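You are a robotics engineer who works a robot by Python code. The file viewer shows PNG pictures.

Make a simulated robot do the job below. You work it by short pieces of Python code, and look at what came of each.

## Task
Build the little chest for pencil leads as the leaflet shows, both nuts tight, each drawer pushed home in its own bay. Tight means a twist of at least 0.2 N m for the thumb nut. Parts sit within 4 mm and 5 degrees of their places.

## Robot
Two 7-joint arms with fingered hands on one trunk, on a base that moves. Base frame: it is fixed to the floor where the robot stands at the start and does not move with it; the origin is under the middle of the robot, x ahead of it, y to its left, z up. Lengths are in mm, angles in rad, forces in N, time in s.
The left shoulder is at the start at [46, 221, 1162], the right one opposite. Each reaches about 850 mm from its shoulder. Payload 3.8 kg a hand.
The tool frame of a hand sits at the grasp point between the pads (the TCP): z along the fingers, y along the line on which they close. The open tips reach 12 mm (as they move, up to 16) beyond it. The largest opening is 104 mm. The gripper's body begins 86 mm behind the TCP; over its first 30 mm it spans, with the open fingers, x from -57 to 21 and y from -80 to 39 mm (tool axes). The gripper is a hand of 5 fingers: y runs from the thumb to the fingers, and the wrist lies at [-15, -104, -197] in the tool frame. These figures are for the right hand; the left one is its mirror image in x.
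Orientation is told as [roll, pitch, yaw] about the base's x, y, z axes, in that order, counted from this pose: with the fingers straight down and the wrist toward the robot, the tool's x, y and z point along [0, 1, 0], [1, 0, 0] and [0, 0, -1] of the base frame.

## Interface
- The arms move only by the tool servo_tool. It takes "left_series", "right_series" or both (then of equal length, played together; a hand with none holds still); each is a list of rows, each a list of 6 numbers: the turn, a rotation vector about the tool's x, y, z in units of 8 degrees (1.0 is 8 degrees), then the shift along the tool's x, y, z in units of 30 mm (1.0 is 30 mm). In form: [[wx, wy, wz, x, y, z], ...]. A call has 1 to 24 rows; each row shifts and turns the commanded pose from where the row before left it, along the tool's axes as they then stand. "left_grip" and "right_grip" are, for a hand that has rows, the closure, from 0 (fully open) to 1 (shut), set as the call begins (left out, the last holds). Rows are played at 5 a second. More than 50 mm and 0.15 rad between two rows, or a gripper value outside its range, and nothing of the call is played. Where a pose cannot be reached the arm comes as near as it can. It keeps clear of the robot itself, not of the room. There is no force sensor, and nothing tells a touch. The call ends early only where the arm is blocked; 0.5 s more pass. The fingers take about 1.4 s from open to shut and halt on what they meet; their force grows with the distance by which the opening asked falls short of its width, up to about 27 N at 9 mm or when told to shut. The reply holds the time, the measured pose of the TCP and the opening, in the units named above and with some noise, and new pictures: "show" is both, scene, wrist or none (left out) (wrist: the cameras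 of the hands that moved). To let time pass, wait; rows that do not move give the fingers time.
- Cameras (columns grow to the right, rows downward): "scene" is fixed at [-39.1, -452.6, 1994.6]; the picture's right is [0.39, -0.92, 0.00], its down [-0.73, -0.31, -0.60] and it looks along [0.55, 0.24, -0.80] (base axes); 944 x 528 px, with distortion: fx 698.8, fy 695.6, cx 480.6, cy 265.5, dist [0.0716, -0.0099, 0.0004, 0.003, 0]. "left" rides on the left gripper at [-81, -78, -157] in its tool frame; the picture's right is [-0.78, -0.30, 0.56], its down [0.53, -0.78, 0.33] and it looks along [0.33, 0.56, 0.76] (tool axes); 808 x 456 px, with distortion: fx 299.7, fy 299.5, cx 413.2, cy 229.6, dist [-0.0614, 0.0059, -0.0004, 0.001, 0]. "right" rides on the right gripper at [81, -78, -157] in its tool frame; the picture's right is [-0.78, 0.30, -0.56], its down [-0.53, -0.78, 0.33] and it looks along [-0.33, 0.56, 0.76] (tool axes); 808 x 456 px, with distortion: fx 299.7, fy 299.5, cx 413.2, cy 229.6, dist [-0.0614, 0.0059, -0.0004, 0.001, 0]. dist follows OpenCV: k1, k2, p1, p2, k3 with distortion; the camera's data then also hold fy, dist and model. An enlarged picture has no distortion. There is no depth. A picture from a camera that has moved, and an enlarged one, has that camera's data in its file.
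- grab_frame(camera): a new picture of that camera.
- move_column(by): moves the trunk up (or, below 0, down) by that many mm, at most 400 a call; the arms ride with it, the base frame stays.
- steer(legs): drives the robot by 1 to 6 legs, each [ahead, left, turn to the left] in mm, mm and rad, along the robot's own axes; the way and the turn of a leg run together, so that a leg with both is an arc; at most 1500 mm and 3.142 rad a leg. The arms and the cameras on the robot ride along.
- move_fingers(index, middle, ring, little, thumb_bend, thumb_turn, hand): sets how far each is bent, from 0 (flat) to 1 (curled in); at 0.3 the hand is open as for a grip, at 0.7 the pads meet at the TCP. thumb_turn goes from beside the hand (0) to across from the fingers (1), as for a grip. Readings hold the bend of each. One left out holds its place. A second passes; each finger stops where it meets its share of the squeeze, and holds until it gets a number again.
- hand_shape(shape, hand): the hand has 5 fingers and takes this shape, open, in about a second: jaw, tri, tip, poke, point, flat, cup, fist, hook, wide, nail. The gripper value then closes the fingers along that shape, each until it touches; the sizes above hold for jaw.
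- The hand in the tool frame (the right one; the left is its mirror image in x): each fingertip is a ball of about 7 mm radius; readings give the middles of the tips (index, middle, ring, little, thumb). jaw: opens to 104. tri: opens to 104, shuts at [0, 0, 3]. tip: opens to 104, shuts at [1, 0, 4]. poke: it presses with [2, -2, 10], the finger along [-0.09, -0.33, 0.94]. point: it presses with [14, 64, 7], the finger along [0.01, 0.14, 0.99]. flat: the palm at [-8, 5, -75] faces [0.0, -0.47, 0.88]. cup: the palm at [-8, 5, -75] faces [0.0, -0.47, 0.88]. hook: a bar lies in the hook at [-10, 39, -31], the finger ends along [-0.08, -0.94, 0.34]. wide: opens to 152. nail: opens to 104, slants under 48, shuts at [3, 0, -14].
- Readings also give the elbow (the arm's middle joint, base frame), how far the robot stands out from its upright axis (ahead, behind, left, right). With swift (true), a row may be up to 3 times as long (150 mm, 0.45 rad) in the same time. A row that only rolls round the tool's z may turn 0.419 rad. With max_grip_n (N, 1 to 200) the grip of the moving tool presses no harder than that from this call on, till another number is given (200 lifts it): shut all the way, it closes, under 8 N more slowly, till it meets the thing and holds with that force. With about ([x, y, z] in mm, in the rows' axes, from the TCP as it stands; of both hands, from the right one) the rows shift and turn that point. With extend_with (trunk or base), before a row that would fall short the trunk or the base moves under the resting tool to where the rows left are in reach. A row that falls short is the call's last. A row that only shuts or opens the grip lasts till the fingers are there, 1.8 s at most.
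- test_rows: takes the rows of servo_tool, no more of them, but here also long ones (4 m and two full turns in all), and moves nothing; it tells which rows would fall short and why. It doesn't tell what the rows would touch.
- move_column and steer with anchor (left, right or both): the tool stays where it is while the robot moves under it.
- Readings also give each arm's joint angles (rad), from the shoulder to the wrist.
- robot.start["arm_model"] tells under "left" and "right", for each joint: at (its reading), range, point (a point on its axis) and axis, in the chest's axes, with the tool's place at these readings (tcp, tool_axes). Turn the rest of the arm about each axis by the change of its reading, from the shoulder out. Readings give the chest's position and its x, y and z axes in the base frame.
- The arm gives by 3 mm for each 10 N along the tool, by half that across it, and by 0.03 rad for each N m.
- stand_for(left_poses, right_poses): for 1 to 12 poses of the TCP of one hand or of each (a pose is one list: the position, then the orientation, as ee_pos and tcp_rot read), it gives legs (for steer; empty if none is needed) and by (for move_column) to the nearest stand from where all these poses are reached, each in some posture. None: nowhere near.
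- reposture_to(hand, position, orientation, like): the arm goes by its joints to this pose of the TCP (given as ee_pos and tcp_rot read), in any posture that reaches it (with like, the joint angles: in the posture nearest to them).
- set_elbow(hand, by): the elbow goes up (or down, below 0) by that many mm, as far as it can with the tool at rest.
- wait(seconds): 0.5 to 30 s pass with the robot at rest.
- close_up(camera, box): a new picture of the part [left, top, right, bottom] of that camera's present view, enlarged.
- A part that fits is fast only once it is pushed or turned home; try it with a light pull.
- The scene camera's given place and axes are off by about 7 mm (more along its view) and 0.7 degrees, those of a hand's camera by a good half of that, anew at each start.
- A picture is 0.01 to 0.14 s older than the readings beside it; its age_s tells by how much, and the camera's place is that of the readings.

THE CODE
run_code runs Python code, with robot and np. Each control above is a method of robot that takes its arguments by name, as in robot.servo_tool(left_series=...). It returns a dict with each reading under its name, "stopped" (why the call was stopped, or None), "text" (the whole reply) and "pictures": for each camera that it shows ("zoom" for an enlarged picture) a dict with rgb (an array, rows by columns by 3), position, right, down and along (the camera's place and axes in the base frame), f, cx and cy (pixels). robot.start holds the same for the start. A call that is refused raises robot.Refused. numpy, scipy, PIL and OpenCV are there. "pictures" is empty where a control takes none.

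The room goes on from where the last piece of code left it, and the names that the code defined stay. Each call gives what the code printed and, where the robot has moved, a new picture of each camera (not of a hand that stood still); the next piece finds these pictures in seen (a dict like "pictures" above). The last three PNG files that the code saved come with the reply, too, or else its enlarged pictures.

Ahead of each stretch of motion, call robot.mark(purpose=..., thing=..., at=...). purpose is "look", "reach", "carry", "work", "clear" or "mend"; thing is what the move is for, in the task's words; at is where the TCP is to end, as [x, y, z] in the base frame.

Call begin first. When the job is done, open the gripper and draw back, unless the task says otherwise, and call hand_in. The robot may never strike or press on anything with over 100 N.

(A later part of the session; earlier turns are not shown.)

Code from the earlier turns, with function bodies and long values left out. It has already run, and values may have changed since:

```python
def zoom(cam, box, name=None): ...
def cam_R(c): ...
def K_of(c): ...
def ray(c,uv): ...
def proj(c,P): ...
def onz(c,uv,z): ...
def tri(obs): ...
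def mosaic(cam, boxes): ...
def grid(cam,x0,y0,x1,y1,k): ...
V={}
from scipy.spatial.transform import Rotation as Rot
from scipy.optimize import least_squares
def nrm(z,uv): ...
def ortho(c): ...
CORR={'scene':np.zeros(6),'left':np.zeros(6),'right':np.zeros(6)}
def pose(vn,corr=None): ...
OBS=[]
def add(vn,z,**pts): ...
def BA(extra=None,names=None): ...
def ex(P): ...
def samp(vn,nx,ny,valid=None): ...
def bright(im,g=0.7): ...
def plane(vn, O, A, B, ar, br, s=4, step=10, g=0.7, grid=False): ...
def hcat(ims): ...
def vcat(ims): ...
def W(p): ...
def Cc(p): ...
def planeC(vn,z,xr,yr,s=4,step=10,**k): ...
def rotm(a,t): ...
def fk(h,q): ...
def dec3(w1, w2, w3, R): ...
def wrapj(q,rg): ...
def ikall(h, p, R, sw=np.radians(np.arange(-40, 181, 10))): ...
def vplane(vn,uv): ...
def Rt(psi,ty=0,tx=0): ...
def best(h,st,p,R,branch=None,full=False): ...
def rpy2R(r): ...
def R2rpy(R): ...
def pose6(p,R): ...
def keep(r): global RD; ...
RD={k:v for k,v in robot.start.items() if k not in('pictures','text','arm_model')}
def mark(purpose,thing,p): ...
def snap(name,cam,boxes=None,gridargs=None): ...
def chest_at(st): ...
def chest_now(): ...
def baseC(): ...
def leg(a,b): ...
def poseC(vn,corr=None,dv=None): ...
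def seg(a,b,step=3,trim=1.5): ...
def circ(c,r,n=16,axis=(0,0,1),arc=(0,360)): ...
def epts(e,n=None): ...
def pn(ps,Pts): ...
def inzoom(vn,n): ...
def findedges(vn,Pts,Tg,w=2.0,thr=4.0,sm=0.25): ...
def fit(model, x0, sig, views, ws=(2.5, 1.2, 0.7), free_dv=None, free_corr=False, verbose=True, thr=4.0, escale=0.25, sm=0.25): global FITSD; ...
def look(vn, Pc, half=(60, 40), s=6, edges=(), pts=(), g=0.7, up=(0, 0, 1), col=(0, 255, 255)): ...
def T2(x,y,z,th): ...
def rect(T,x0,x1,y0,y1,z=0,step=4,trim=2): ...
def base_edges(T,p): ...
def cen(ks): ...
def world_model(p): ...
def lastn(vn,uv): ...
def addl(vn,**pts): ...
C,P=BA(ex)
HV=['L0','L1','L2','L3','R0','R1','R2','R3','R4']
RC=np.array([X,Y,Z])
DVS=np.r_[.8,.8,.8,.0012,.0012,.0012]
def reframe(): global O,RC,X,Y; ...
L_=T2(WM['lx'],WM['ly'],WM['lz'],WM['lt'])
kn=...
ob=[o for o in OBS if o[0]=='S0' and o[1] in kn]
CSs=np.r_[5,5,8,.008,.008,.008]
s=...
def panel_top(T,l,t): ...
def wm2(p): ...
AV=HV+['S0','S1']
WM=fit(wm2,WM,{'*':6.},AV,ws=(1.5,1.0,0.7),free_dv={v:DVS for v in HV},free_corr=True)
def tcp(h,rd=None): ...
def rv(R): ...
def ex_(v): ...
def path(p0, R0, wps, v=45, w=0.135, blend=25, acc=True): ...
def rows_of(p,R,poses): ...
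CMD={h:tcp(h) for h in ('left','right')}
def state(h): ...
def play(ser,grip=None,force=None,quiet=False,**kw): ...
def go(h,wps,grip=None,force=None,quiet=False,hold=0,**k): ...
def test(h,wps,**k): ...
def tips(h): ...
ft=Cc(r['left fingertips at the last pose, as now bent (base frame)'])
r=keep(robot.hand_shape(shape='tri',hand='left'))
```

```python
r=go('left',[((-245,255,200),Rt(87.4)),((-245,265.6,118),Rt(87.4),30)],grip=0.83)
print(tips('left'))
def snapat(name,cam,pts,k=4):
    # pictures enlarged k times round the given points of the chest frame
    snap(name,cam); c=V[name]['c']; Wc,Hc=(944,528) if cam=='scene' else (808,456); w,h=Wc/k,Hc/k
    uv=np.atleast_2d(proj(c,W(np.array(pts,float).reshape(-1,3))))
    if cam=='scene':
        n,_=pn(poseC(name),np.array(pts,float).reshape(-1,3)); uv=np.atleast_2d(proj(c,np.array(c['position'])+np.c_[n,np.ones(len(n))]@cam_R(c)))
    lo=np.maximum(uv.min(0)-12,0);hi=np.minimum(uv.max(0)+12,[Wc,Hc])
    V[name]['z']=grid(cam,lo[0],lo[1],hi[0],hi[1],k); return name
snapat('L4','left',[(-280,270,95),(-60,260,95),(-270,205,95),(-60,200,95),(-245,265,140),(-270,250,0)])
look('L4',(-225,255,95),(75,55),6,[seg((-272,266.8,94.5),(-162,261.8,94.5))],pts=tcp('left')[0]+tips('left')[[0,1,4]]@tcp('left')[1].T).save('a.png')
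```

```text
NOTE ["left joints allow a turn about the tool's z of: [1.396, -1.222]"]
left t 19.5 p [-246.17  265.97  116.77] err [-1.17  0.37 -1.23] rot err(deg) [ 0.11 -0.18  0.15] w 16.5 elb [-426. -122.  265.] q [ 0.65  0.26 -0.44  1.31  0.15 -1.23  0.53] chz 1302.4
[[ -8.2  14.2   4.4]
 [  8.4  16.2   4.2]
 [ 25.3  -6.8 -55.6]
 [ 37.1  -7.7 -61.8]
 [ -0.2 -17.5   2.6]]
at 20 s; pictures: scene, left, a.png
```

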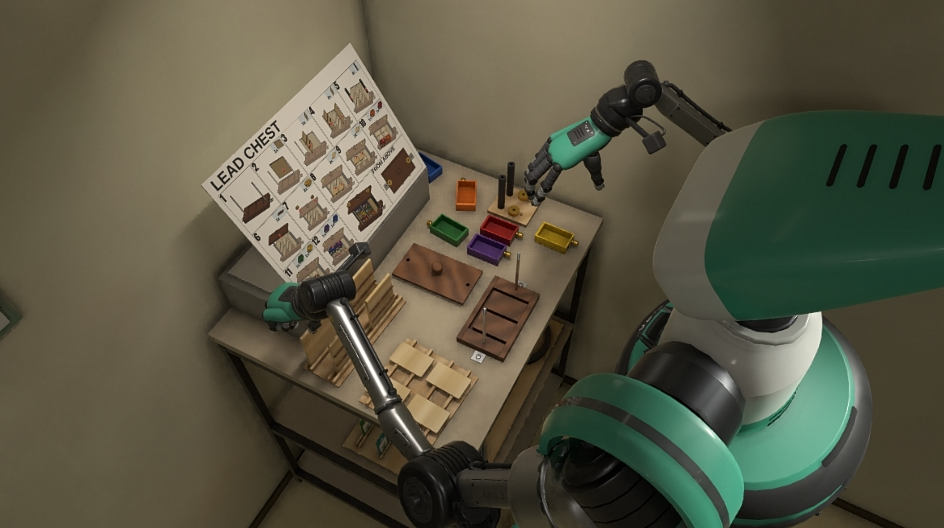

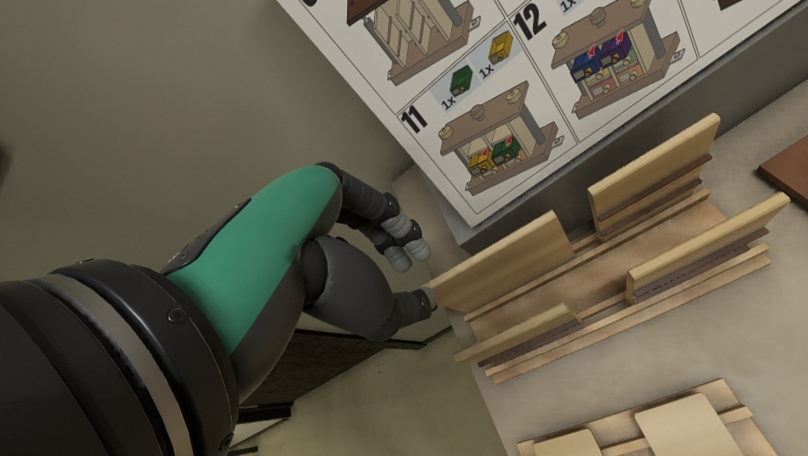

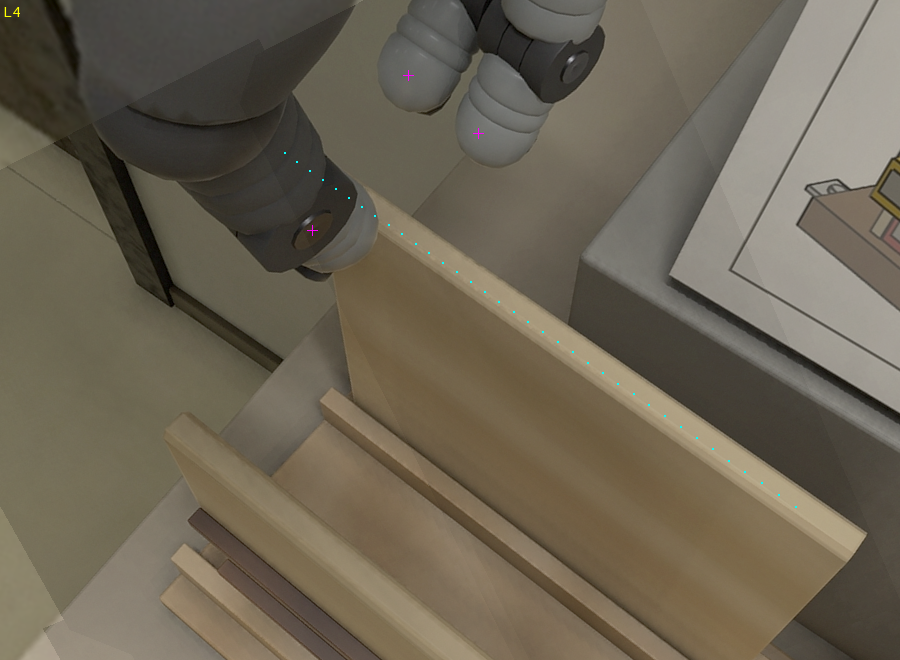

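```python
import inspect
OKKEYS=set(robot.start)|{"left joints allow a turn about the tool's z of","right joints allow a turn about the tool's z of"}
def play(ser,grip=None,force=None,quiet=False,**kw):
    n=max(len(s) for s in ser.values()); ser={h:list(s)+[s[-1]]*(n-len(s)) for h,s in ser.items()}
    nch=int(np.ceil(n/24)); sz=int(np.ceil(n/nch))
    for i in range(0,n,sz):
        a=dict(kw)
        for h,s in ser.items():
            a[h+'_series']=rows_of(*CMD[h],s[i:i+sz])
            if grip and h in grip and i==0: a[h+'_grip']=float(grip[h])
        if force and i==0: a['max_grip_n']=force
        r=keep(robot.servo_tool(**a))
        for h,s in ser.items(): CMD[h]=s[i:i+sz][-1]
        extra=[l for l in r['text'].split('\n') if l.split(':')[0] not in OKKEYS]
        if extra: print('NOTE',extra)
        if r['stopped'] or extra: break
    if not quiet:
        for h in ser: state(h)
    return r
NOM={}
def nominal():
    for h,sg in (('left',-1),('right',1)):
        ps=[];rs=[]
        for vn,v in V.items():
            if v['cam']=='scene': continue
            hh=v['cam'];rd=v['rd'];R=rpy2R(rd[hh+'_tcp_rot']);p=np.array(rd[hh+'_ee_pos'])
            a=R.T@(np.array(v['c']['position'])-p); b=rv(R.T@ortho(v['c']).T)
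            if hh!=h: a=a*[-1,1,1]; b=b*[1,-1,-1]
            ps.append(a);rs.append(b)
        a=np.clip(np.mean(ps,0),np.array([81*sg,-78,-157])-.5,np.array([81*sg,-78,-157])+.5)
        NOM[h]=(a,ex_(np.mean(rs,0)).T)
nominal(); print(NOM)
def camT(h):
    # camera in the tool frame: position, rows right/down/along
    p,R=NOM[h]; d=CORR[h]; return p+d[:3]@R, ex_(d[3:]).T@R
def tcpV(vn):
    # TCP pose in the chest frame from the (fitted) camera pose
    p,R=poseC(vn); pc,Rc=camT(V[vn]['cam']); Rt_=R.T@Rc; return p-Rt_@pc,Rt_
def tipsV(vn):
    p,R=tcpV(vn); return p+np.array(V[vn]['rd'][V[vn]['cam']+'_fingertips'])@R.T
ims=[]
for vn in ('L0','L4','R0'):
    t=tipsV(vn); a=poseC(vn)[0]
    ims.append(look(vn,t[0],(22,22),10,[circ(x,7,40,axis=x-a) for x in t[[0,1,2,4]]]))
hcat(ims).save('a.png'); print(tcpV('L4')[0])
```

```text
{'left': (array([ -80.5 ,  -77.66, -156.98]), array([[-0.78, -0.3 ,  0.56],
       [ 0.53, -0.78,  0.33],
       [ 0.33,  0.56,  0.76]])), 'right': (array([  80.5 ,  -77.66, -156.98]), array([[-0.78,  0.3 , -0.56],
       [-0.53, -0.78,  0.33],
       [-0.33,  0.56,  0.76]]))}
[-245.37  265.65  116.33]
at 20 s; pictures: a.png
```

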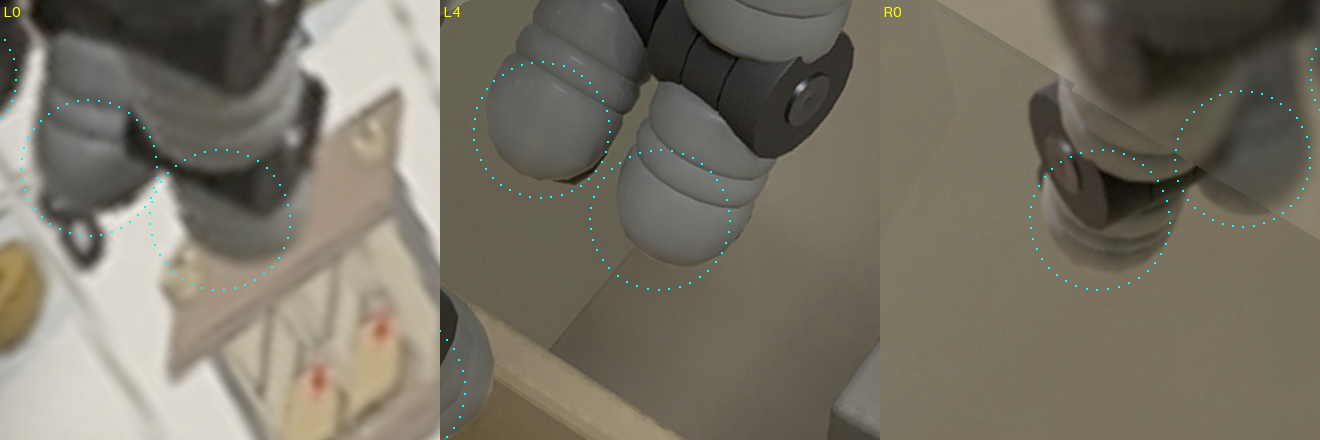

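```python
WM.update(s1x=-240.5,s2x=-165,s3x=-247.8,s4x=-171.5,sz=0.8)
WM=fit(wm2,WM,{'*':6.},AV,ws=(1.5,1.0,0.7),free_dv={v:DVS for v in HV},free_corr=True)
print(WM)
for k in CORR: print(k,CORR[k][:3],np.degrees(CORR[k][3:]))
E=wm2(WM)
vcat([hcat([look(v,(-205,65,0),(90,95),2.6,E,up=(0,1,0)) for v in ('L3','R4','S0')]),hcat([look('L4',(-140,260,88),(28,20),14),look('L4',(-140,208,88),(22,20),14)])]).save('a.png')
```

```text
{'L0': (664, 0.06), 'L1': (750, 0.07), 'L2': (708, 0.08), 'L3': (621, 0.08), 'R0': (788, 0.1), 'R1': (789, 0.1), 'R2': (570, 0.11), 'R3': (662, 0.1), 'R4': (728, 0.1), 'S0': (754, 0.05), 'S1': (509, 0.05)}
{'bx': -0.01, 'by': -0.04, 'bz': 0.3, 'bt': 0.0, 'hw': 83.61, 'yf': -47.62, 'yb': 53.9, 'gw': 6.67, 'gx': 51.86, 'gy': 37.4, 'rx': 70.83, 'rh': 121.01, 'rr': 1.97, 'lx': 38.15, 'ly': 164.46, 'lz': -3.69, 'lt': 0.5, 'lw': 45.69, 'lw2': 45.75, 'll': 82.74, 'lhr': 3.84, 'Yx': 235.49, 'Yy': -12.41, 'Yt': -1.61, 'Gx': 149.69, 'Gy': 197.71, 'Gt': -8.19, 'Ox': 256.64, 'Oy': 212.76, 'Ot': -64.1, 'dz': 5.41, 'dw': 22.04, 'dl': 37.06, 's1x': -240.98, 's1y': 111.25, 's1t': -4.38, 's2x': -165.38, 's2y': 105.47, 's2t': -4.4, 's3x': -247.48, 's3y': 25.72, 's3t': -4.39, 's4x': -171.78, 's4y': 22.57, 's4t': -4.4, 'sz': 1.5, 'sw': 22.42, 'sl': 36.85}
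scene [ 0.42 -0.1   9.85] [-0.34  0.42  0.04]
left [ 0.59  3.49 -4.8 ] [ 0.11 -0.07 -0.2 ]
right [-0.51 -5.17  3.23] [-0.19 -0.15 -0.07]
at 20 s; pictures: a.png
```

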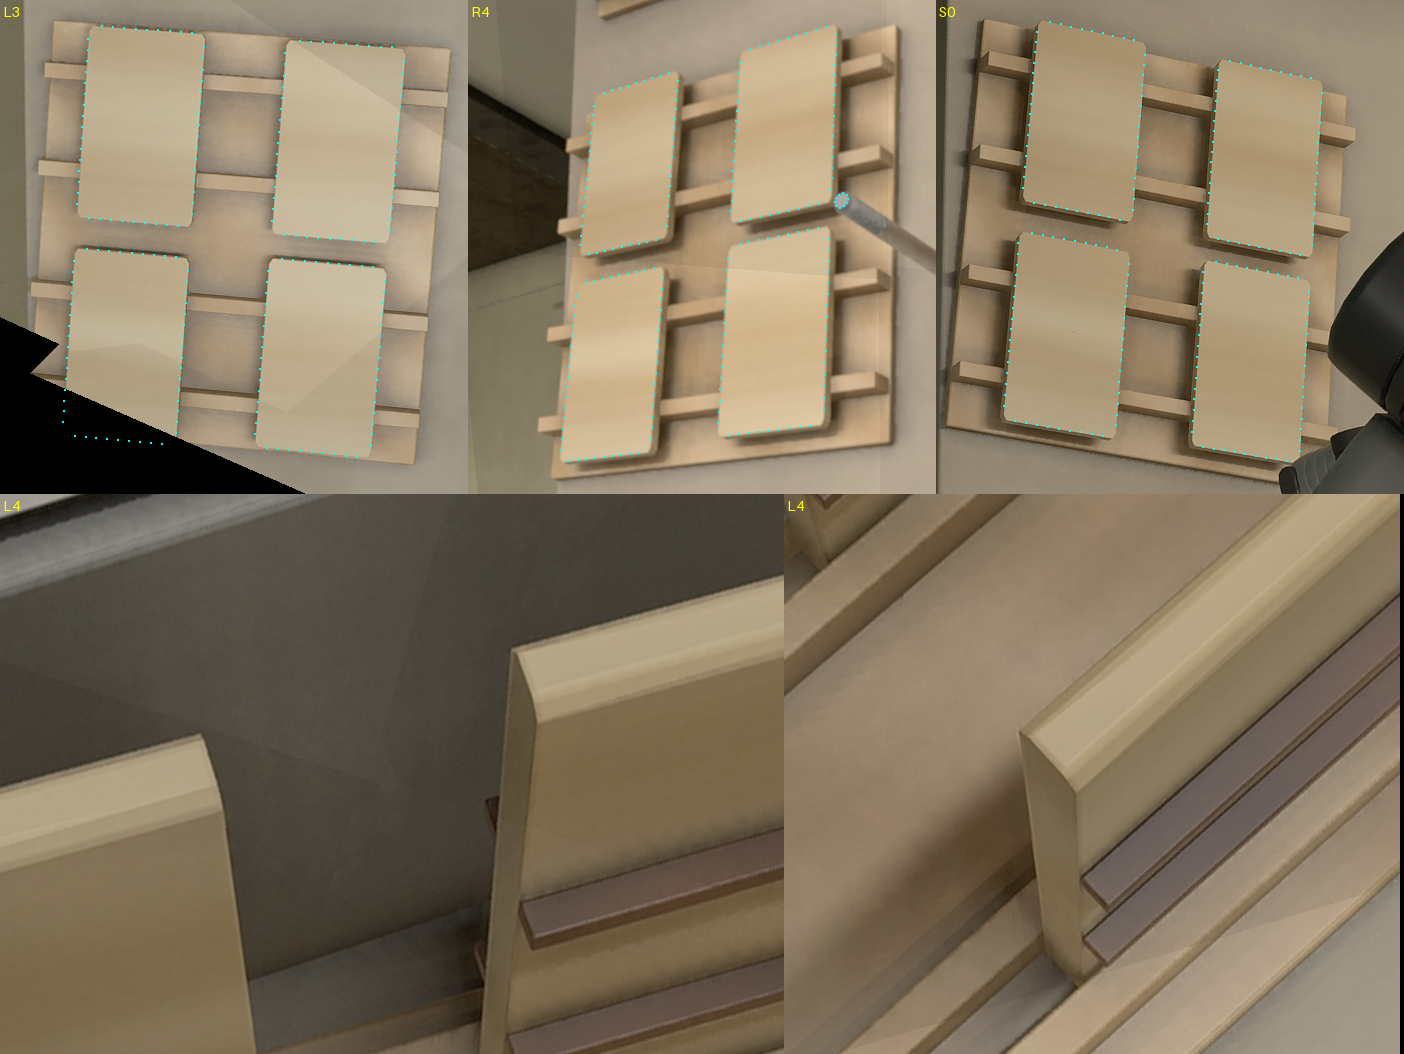

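```python
def TT(p,R): 
    p=np.array(p,float); return lambda a,b,c=0: p+R@np.array([a,b,c],float)
def rackpanel(T,l,p,rails,views_l,views_r):
    t=p['t']; c=1.3
    E=[(seg(T(-l,-t,-c),T(l,-t,-c),3),None),(seg(T(-l,t-0.6,-0.3),T(l,t-0.6,-0.3),3),None)]
    for sx in (-1,1): E.append((seg(T(sx*l,-t,-3),T(sx*l,-t,-(26 if rails else 45)),2),None))
    if rails:
        for zr in (p['r1'],p['r2']):
            E+=[(seg(T(-l+2,-t,zr),T(l-2,-t,zr),4),None),(seg(T(-l+2,-t-p['rw'],zr-p['rt']),T(l-2,-t-p['rw'],zr-p['rt']),4),None)]
    return E
def rack_model(p):
    E=[]
    for k,l,rails in (('B',p['lb'],0),('D',p['ls'],1),('A',p['ls'],1),('C',p['ls'],1)):
        R=rotm([0,0,1],np.radians(p[k+'t']))@rotm([1,0,0],np.radians(p[k+'l']))
        E+=rackpanel(TT((p[k+'x'],p[k+'y'],p['top']),R),l,p,rails,None,None)
    return E
RK=dict(Bx=-207,By=264.3,Bt=-2.7,Bl=0,Dx=-92,Dy=258.5,Dt=-2.9,Dl=0,Ax=-215,Ay=212.8,At=-2.7,Al=0,Cx=-104.7,Cy=207.5,Ct=-2.9,Cl=0,top=95,t=2.5,lb=55,ls=37,r1=-35,r2=-67,rw=4,rt=2)
hcat([plane(v,W([-104.7,207.5-2.5,0]),rotm([0,0,1],np.radians(-2.9))[:,0]@RC,RC[2],(-45,45),(-10,105),4,10,grid=True) for v in ('R2','R4','S0','L2')]).save('a.png')
```

```text
at 20 s; pictures: a.png
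```

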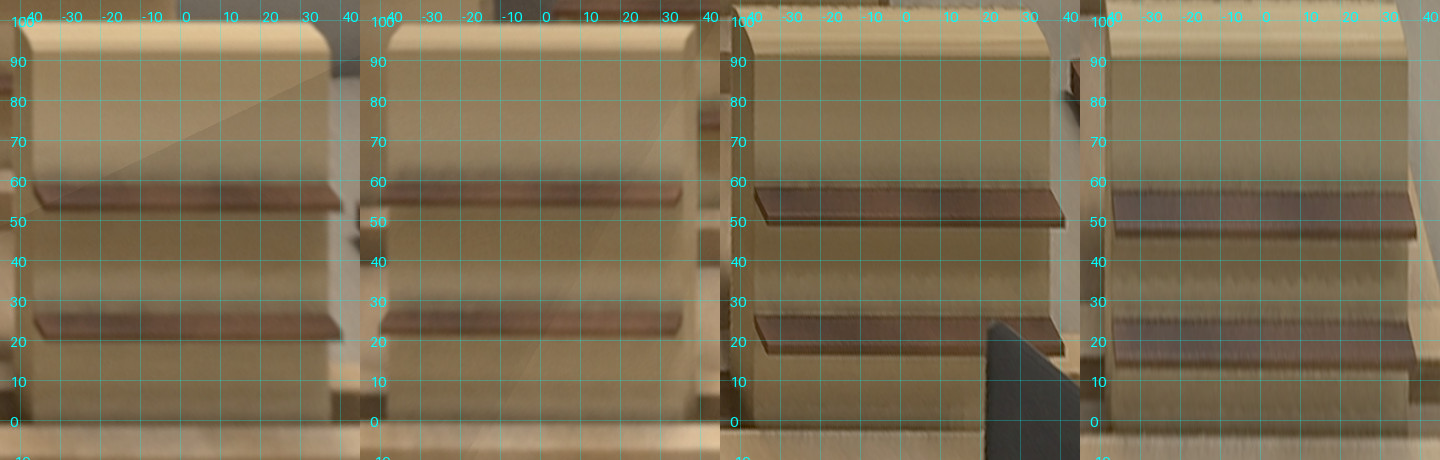

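```python
RK.update(By=264.7,Dy=258.9,Ay=213.2,Cy=207.9,top=94.7,r1=-35,r2=-67,rw=3.5,rt=2)
RK=fit(rack_model,RK,{'*':2.,'Bl':.5,'Dl':.5,'Al':.5,'Cl':.5},['L2','L3','L4','R2','R4','S0','R0'],ws=(1.3,0.9,0.6),free_dv={'L4':DVS}); print(RK); print(V['L4']['dv'],tcpV('L4')[0])
E=rack_model(RK)
hcat([look('L4',(-150,235,70),(90,65),4,E),look('R4',(-150,235,70),(90,65),4,E)]).save('a.png')
```

```text
{'L2': (526, 0.05), 'L3': (524, 0.11), 'L4': (514, 0.14), 'R2': (509, 0.11), 'R4': (510, 0.13), 'S0': (525, 0.05), 'R0': (450, 0.2)}
{'Bx': -206.98, 'By': 264.35, 'Bt': -3.04, 'Bl': 0.22, 'Dx': -92.45, 'Dy': 258.26, 'Dt': -3.0, 'Dl': 0.11, 'Ax': -214.78, 'Ay': 212.81, 'At': -3.01, 'Al': 0.14, 'Cx': -105.24, 'Cy': 206.97, 'Ct': -2.96, 'Cl': 0.08, 'top': 94.96, 't': 3.01, 'lb': 54.93, 'ls': 36.89, 'r1': -34.6, 'r2': -66.65, 'rw': 3.32, 'rt': 0.61}
[ 0.12 -1.14  1.05  0.    0.   -0.  ] [-245.12  264.61  117.4 ]
at 20 s; pictures: a.png
```

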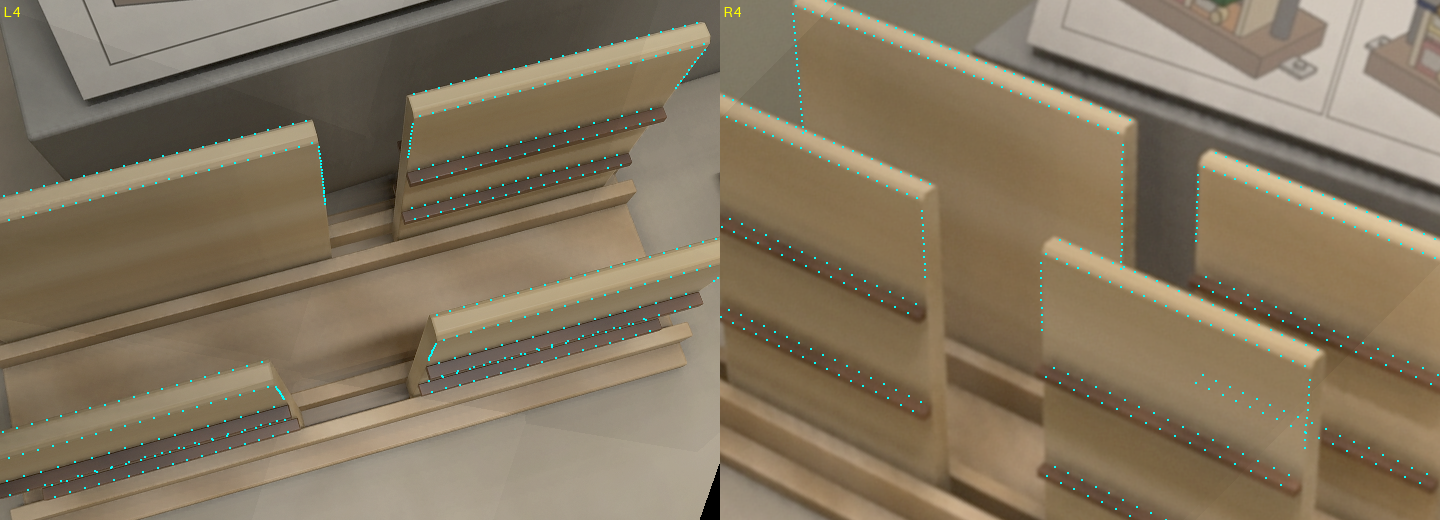

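```python
reframe()
mark('reach','back panel',(-235,266.5,87))
r=go('left',[((-236,266.5,106),Rt(87),15),((-235,266.5,87),Rt(87),10)],blend=5)
r=go('left',[(None,None)],grip=1,force=14)
print(tips('left'),RD['left_bend'])
```

```text
left t 20.8 p [-235.42  267.22   87.17] err [-0.42  0.72  0.17] rot err(deg) [ 0.22 -0.24 -0.13] w 16.5 elb [-417. -121.  263.] q [ 0.65  0.24 -0.48  1.22  0.14 -1.14  0.56] chz 1303.0
left t 21.9 p [-235.72  267.29   87.27] err [-0.72  0.79  0.27] rot err(deg) [ 0.1  -0.23 -0.08] w 2.3 elb [-420. -121.  265.] q [ 0.65  0.24 -0.48  1.22  0.14 -1.14  0.56] chz 1303.0
[[ -9.    5.7   4.5]
 [  9.4   6.4   3.1]
 [ 25.5  -6.8 -55.6]
 [ 35.4  -8.6 -63.2]
 [  0.5 -11.7   2.8]] [0.7, 0.7, 0.96, 0.97, 0.68, 1.0]
at 22 s; pictures: scene, left
```

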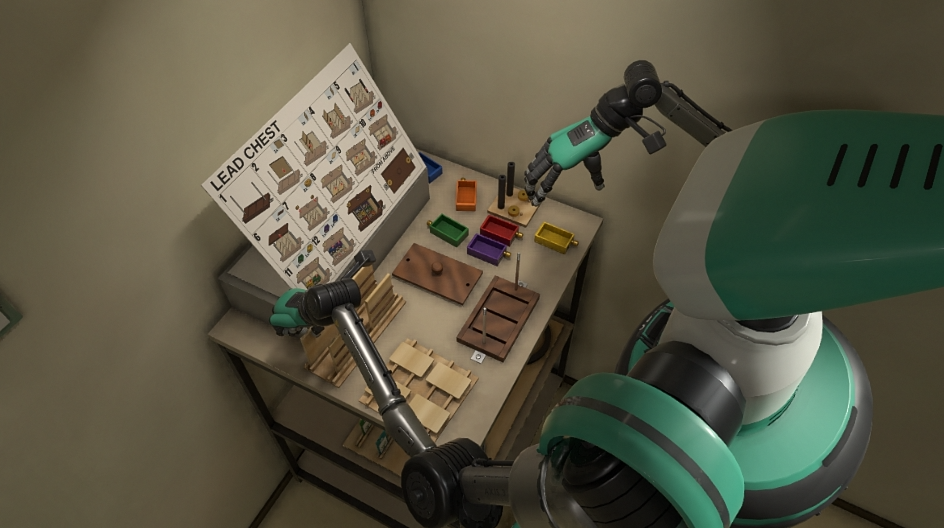

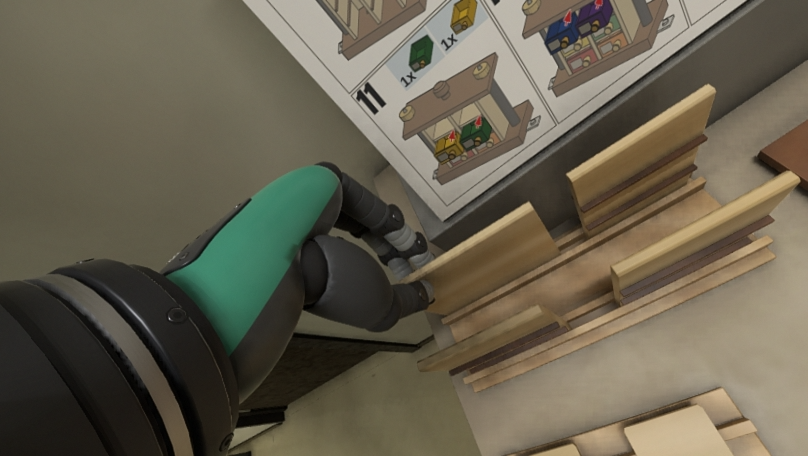

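```python
mark('carry','back panel',(-28,43,87))
r=go('left',[((-235,266.5,105),Rt(87),10),((-235,262,215),Rt(87),35),((-90,110,215),Rt(89)),((-28,43.5,160),Rt(90),35),((-28,43.5,112),Rt(90),25)],blend=22)
print(tips('left'))
snapat('L5','left',[(-85,55,0),(85,55,0),(-85,-48,0),(85,-48,0),(-55,41,120),(55,41,120)])
snapat('R5','right',[(-85,55,0),(85,55,0),(-85,-48,0),(85,-48,0),(-55,41,120),(55,41,120)])
hcat([look('L5',(0,35,40),(75,75),5),look('R5',(0,35,40),(75,75),5)]).save('a.png')
```

```text
left t 25.8 p [-28.24  44.73 112.07] err [-0.24  1.23  0.07] rot err(deg) [ 0.06 -0.11  0.07] w 0.4 elb [-358. -132.  262.] q [ 0.69  0.08 -1.14  1.59  0.01 -1.65  1.31] chz 1304.0
[[ -9.    5.4   5.6]
 [  8.3   6.4   4.3]
 [ 24.9  -4.9 -66.3]
 [ 37.3  -5.9 -71.5]
 [  1.5  -9.8   3.6]]
at 26 s; pictures: scene, left, a.png
```

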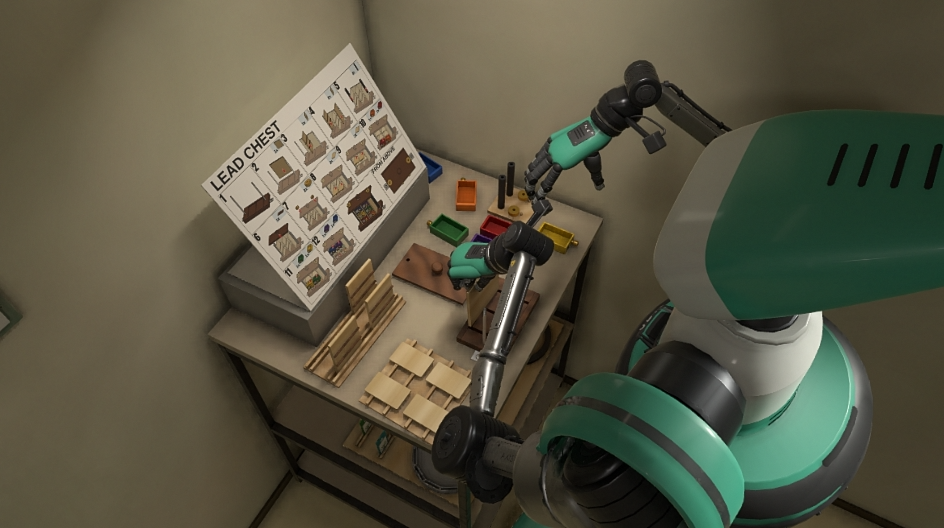

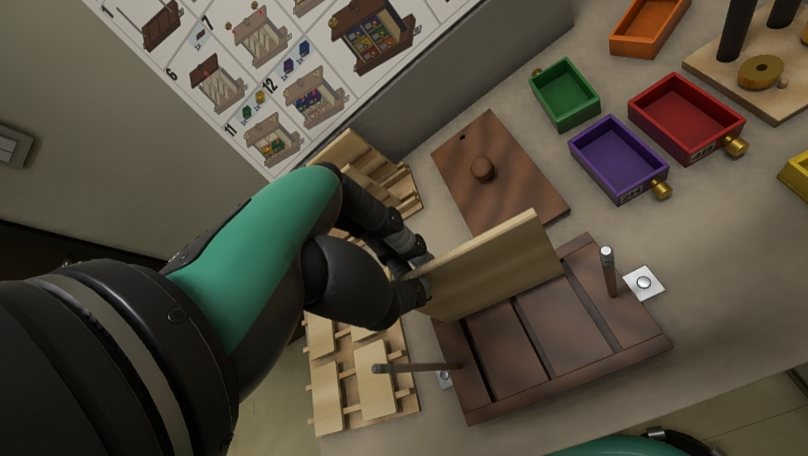

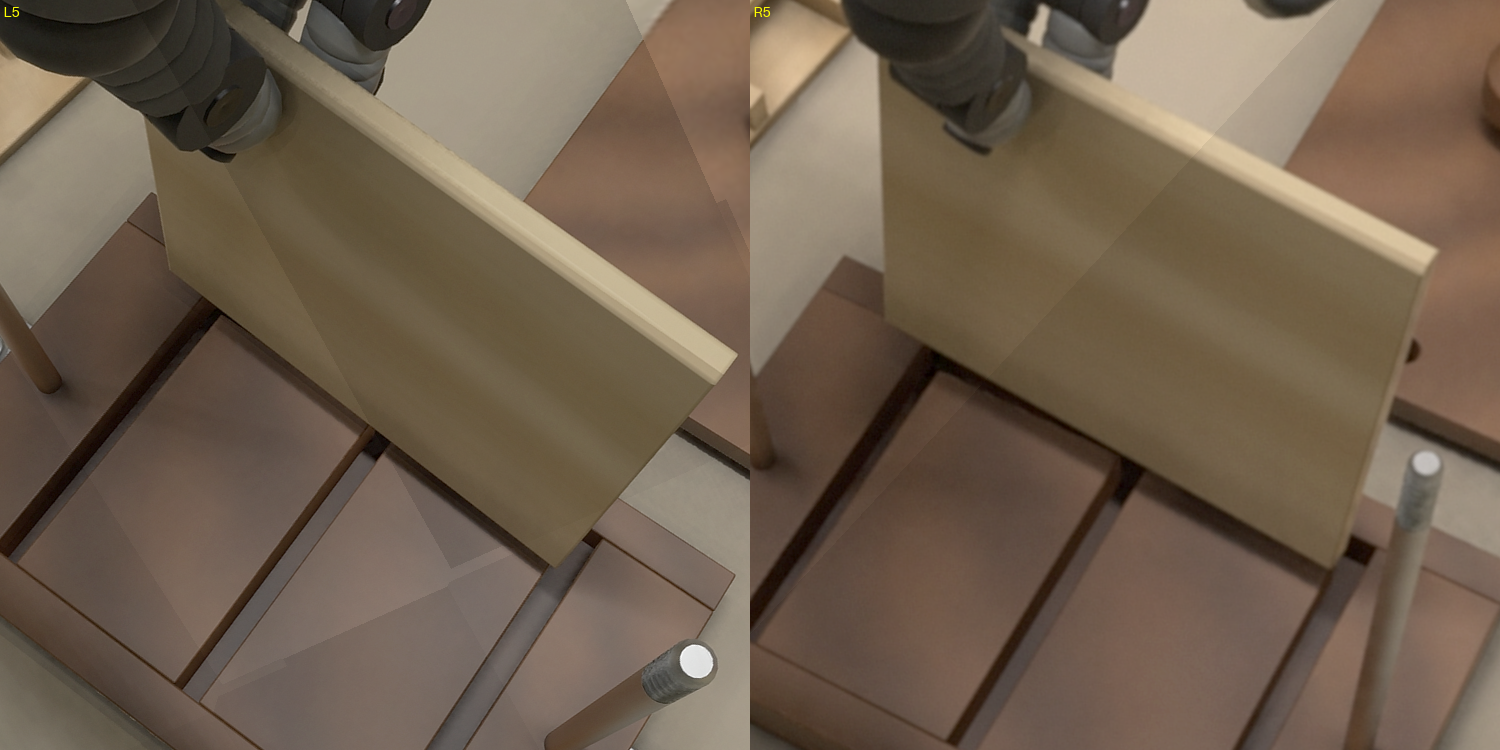

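```python
def base_model(p=None,rods=True):
    T=T2(0,0,0,0); E=base_edges(T,WM)
    if rods: E+=[circ(T(sx*WM['rx'],0,WM['rh']),WM['rr'],14) for sx in (-1,1)]
    return [(e,None) for e in E]
def loc(vns,model=base_model,ws=(2.0,1.0,0.6),k=1.5):
    fit(lambda p:model(),{'_':0},{},vns,ws=ws,free_dv={v:DVS*k for v in vns})
    for v in vns: print(v,'dv',V[v]['dv'][:3],V[v]['dv'][3:]*1000,'tcp',tcpV(v)[0])
def triL(obs):
    A=np.zeros((3,3));b=np.zeros(3);rr=[]
    for vn,uv in obs:
        l=V[vn]['last']; d=np.array([(uv[0]-l['cx'])/l['f'],(uv[1]-l['cy'])/l['f'],1])@cam_R(l)
        n=lastn(vn,uv); rr.append((vn,n))
    return rr
def tri2(obs):
    A=np.zeros((3,3));b=np.zeros(3);L=[]
    for vn,n in obs:
        p,R=poseC(vn); v=np.r_[n,1]@R; v/=np.linalg.norm(v); M=np.eye(3)-np.outer(v,v);A+=M;b+=M@p;L.append((p,M))
    x=np.linalg.solve(A,b); return x,np.array([np.linalg.norm(M@(x-p)) for p,M in L])
cs=[triL([('L5',a),('R5',b)]) for a,b in (((717,382),(672,275)),((555,568),(579,570)),((170,268),(136,320)))]
loc(['L5','R5'])
print(poseC('L5')[0],poseC('R5')[0])
for c_ in cs: print(tri2(c_))
```

```text
{'L5': (249, 0.13), 'R5': (297, 0.12)}
L5 dv [0.25 0.52 1.05] [ 0.48  0.07 -1.08] tcp [-27.78  44.69 112.  ]
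R5 dv [-0.57 -0.35  0.38] [-0.04 -0.58  0.56] tcp [119.6  -60.74 271.73]
[ 53.11 -39.04 270.77] [ 109.01 -170.15  427.43]
(array([ 55.07,  37.93, 112.5 ]), array([0.98, 0.98]))
(array([49.42, 33.48,  2.11]), array([0.8, 0.8]))
(array([-65.54,  42.68,   1.23]), array([0.21, 0.21]))
at 26 s; pictures: none, as the robot has not moved
```

```python
snapat('S2','scene',[(-85,55,0),(55,41,120),(-55,41,120),(-55,-20,0)],6)
look('S2',(-20,35,40),(75,75),5).save('a.png')
```

```text
at 26 s; pictures: a.png
```

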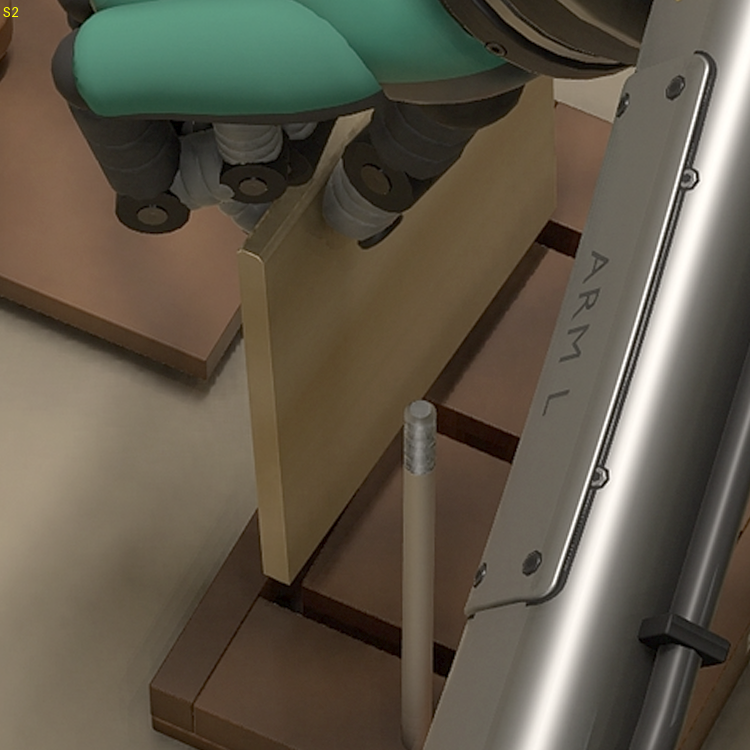

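```python
def Rxyz(p,k=''): return ex_(np.radians([p[k+'rx'],p[k+'ry'],p[k+'rz']]))
def initpose(obs,x0,R0=np.eye(3),prior=(10,10,10,10,10,10)):
    # obs: (view, normalised point, model point)
    def r_(y):
        R=ex_(np.radians(y[3:]))@R0; r=[]
        for vn,n,m in obs:
            a,d=pn(poseC(vn),y[:3]+R@np.array(m,float)); r+=list((a-n)*d/0.4)
        return np.r_[r,(y-np.array(x0,float))/prior]
    s=least_squares(r_,np.array(x0,float)); print('init res',np.round(s.fun[:-6]*0.4,1)); return dict(zip(('x','y','z','rx','ry','rz'),s.x))
Hh=102
obs=[(vn,n,m) for c_,m in zip(cs,((55,-3,Hh-1.3),(55,-3,1.3),(-55,-3,1.3))) for vn,n in c_]
obs+=[('S2',lastn('S2',uv),m) for uv,m in (((264,262),(-55,-3,Hh-1.3)),((289,584),(-55,-3,1.3)),((556,205),(55,-3,1.3)))]
PB=initpose(obs,(0,41,15,0,0,0)); print(PB)
def back_model(p):
    T=TT((p['x'],p['y'],p['z']),Rxyz(p)); l=54.93;t=3.0;H=p['H'];c=1.3
    hv=[v for v in V if v[0]!='S']; sv=[v for v in V if v[0]=='S']
    return [(seg(T(-10,-t,H-c),T(l,-t,H-c),2),hv),(seg(T(-10,t-.6,H-.3),T(l,t-.6,H-.3),2),hv),(seg(T(-l,-t,c),T(l,-t,c),2),None),
      (seg(T(-l,-t,c),T(-l,-t,50),2),hv),(seg(T(l,-t,c),T(l,-t,H-c),2),[v for v in V if v[0]=='L']),(seg(T(l,t,c),T(l,t,H-c),2),[v for v in V if v[0]=='R']),
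      (seg(T(-l,-t,c),T(-l,-t,H-c),2),sv),(seg(T(-l,t,c),T(-l,t,H-c),2),sv),(seg(T(l,-t,c),T(l,-t,40),2),sv),(seg(T(-l,-t,H-c),T(-30,-t,H-c),2),sv)]
PB['H']=Hh
PB=fit(back_model,PB,{'*':3},['L5','R5','S2'],ws=(1.5,1.0,0.6)); print(PB,{k:round(v,2) for k,v in FITSD.items()})
E=back_model(PB)
hcat([look(v,(0,35,50),(70,75),3.8,E+base_model()) for v in ('L5','R5','S2')]).save('a.png')
```

```text
init res [ 0.8  1.2  0.5  1.1  1.3  0.9  1.8 -0.1  0.2  2.6  0.8 -0.8 -1.6  1.  -0.6 -0.9 -0.8 -0.5]
{'x': np.float64(-4.069306555786554), 'y': np.float64(35.20271503101535), 'z': np.float64(14.334219589934541), 'rx': np.float64(-4.565309181434329), 'ry': np.float64(2.7479736540247943), 'rz': np.float64(-2.8352370624924155)}
{'L5': (83, 0.13), 'R5': (186, 0.05), 'S2': (181, 0.04)}
{'x': -4.29, 'y': 34.26, 'z': 13.27, 'rx': -3.83, 'ry': 2.63, 'rz': -3.09, 'H': 105.85} {'x': np.float64(0.15), 'y': np.float64(0.13), 'z': np.float64(0.35), 'rx': np.float64(0.17), 'ry': np.float64(0.14), 'rz': np.float64(0.1), 'H': np.float64(0.54)}
at 26 s; pictures: a.png
```

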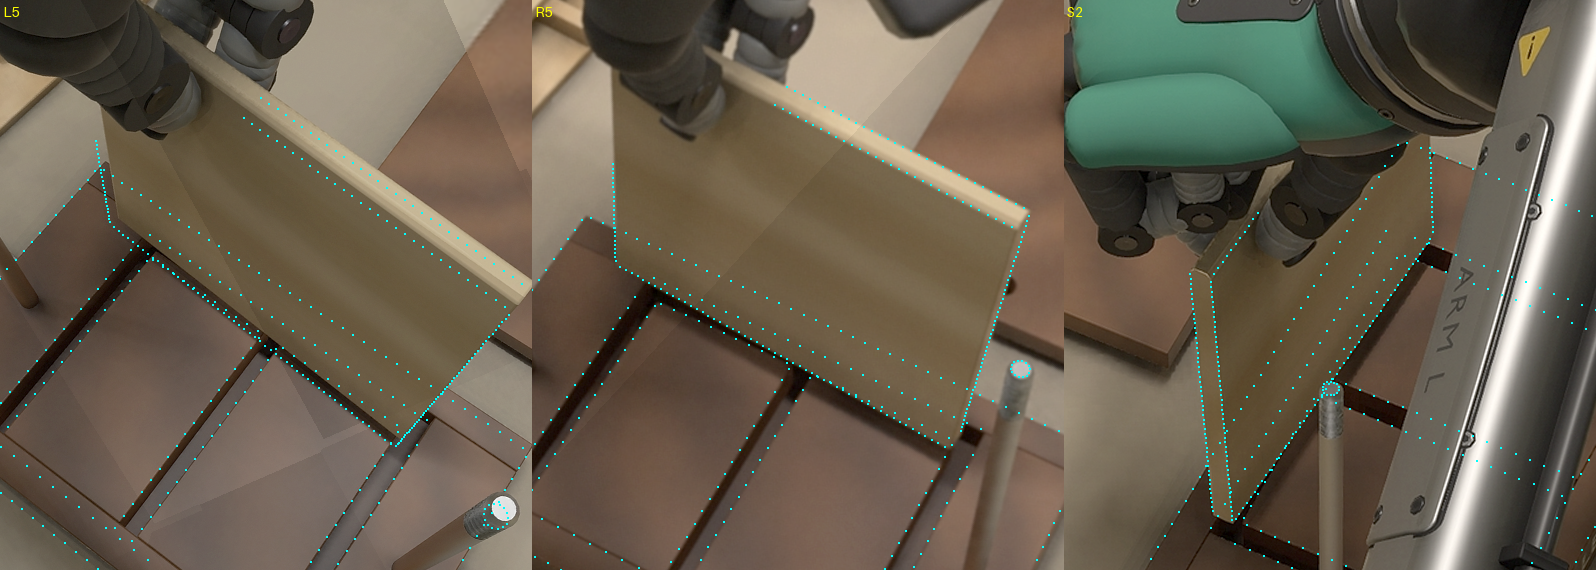

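```python
rodn=lastn('L5',(504,508))
obs=[(rodn,np.array([WM['rx'],0,WM['rh']]))]
T=TT((PB['x'],PB['y'],PB['z']),Rxyz(PB))
for c_,m in zip(cs,((55,-3,PB['H']-1.3),(55,-3,1.3),(-55,-3,1.3))): obs.append((c_[0][1],T(*m)))
ps0=poseC('L5')
for q in ((83.6,53.9,0),(-83.6,-47.6,0),(83.6,-47.6,0),(0,0,0)): obs.append((pn(ps0,q)[0],np.array(q)))
sc=np.r_[5,5,5,.02,.02,.02]
s=least_squares(lambda y:np.r_[np.concatenate([(pn(poseC('L5',None,y*sc),m)[0]-n)*pn(ps0,m)[1]/0.4 for n,m in obs]),y],np.zeros(6)); V['L5']['dv']=s.x*sc; print(V['L5']['dv'],s.fun)
def mod(p):
    return [(e,vs) for e,vs in back_model(p)]+base_model()
PB=fit(mod,PB,{'*':3},['L5','R5','S2'],ws=(1.2,0.8,0.5),free_dv={'L5':sc,'R5':DVS*1.5}); print(PB); print(V['L5']['dv'][:3],V['L5']['dv'][3:]*1000,tcpV('L5')[0])
hcat([look(v,(0,20,50),(85,85),3,mod(PB)) for v in ('L5','R5','S2')]).save('a.png')
```

```text
[-0.03 -2.73 -0.74  0.01 -0.    0.  ] [-0.48 -0.52  0.26  0.04  3.96  3.15  0.49  5.65 -0.11 -2.3  -2.69 -2.12 -0.08 -1.52 -1.34 -2.34 -0.01 -0.55 -0.15  0.52 -0.01  0.09]
{'L5': (391, 0.1), 'R5': (483, 0.1), 'S2': (396, 0.06)}
{'x': -4.27, 'y': 34.31, 'z': 13.2, 'rx': -3.8, 'ry': 2.62, 'rz': -3.08, 'H': 106.0}
[-0.65 -2.16  1.16] [ 5.2  -2.69 -2.72] [-27.97  42.86 112.3 ]
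at 26 s; pictures: a.png
```

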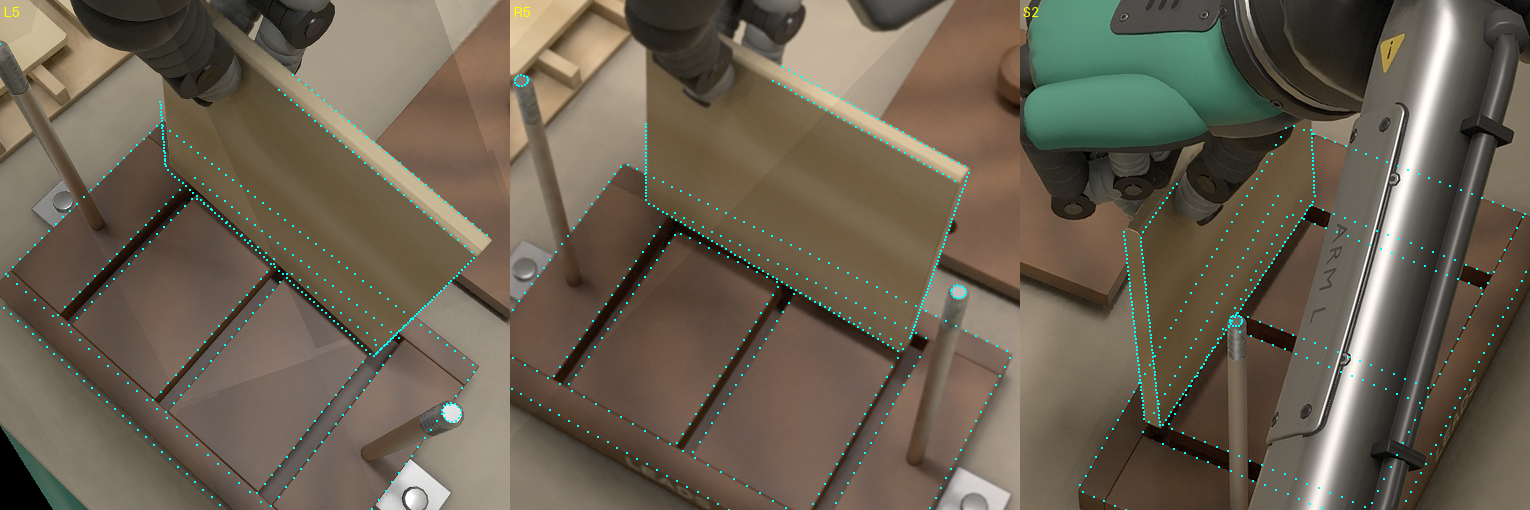

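```python
look('L5',(0,5,0),(95,75),8,mod(PB),up=(0,1,0)).save('a.png')
print([(z['f'],z['cx'],z['cy'],z['age_s']) for z in V['L5']['z']],V['R5']['c']['age_s'],V['S2']['c']['age_s'])
```

```text
[(1174.2, 195.8, 129.5, 0.131), (1106.5, -303.4, 131.0, 0.131), (1147.4, 198.4, -143.8, 0.131), (1087.9, -298.0, -136.7, 0.131), (1095.5, 204.2, -393.4, 0.131), (1018.6, -263.9, -366.4, 0.131)] 0.119 0.136
at 26 s; pictures: a.png
```

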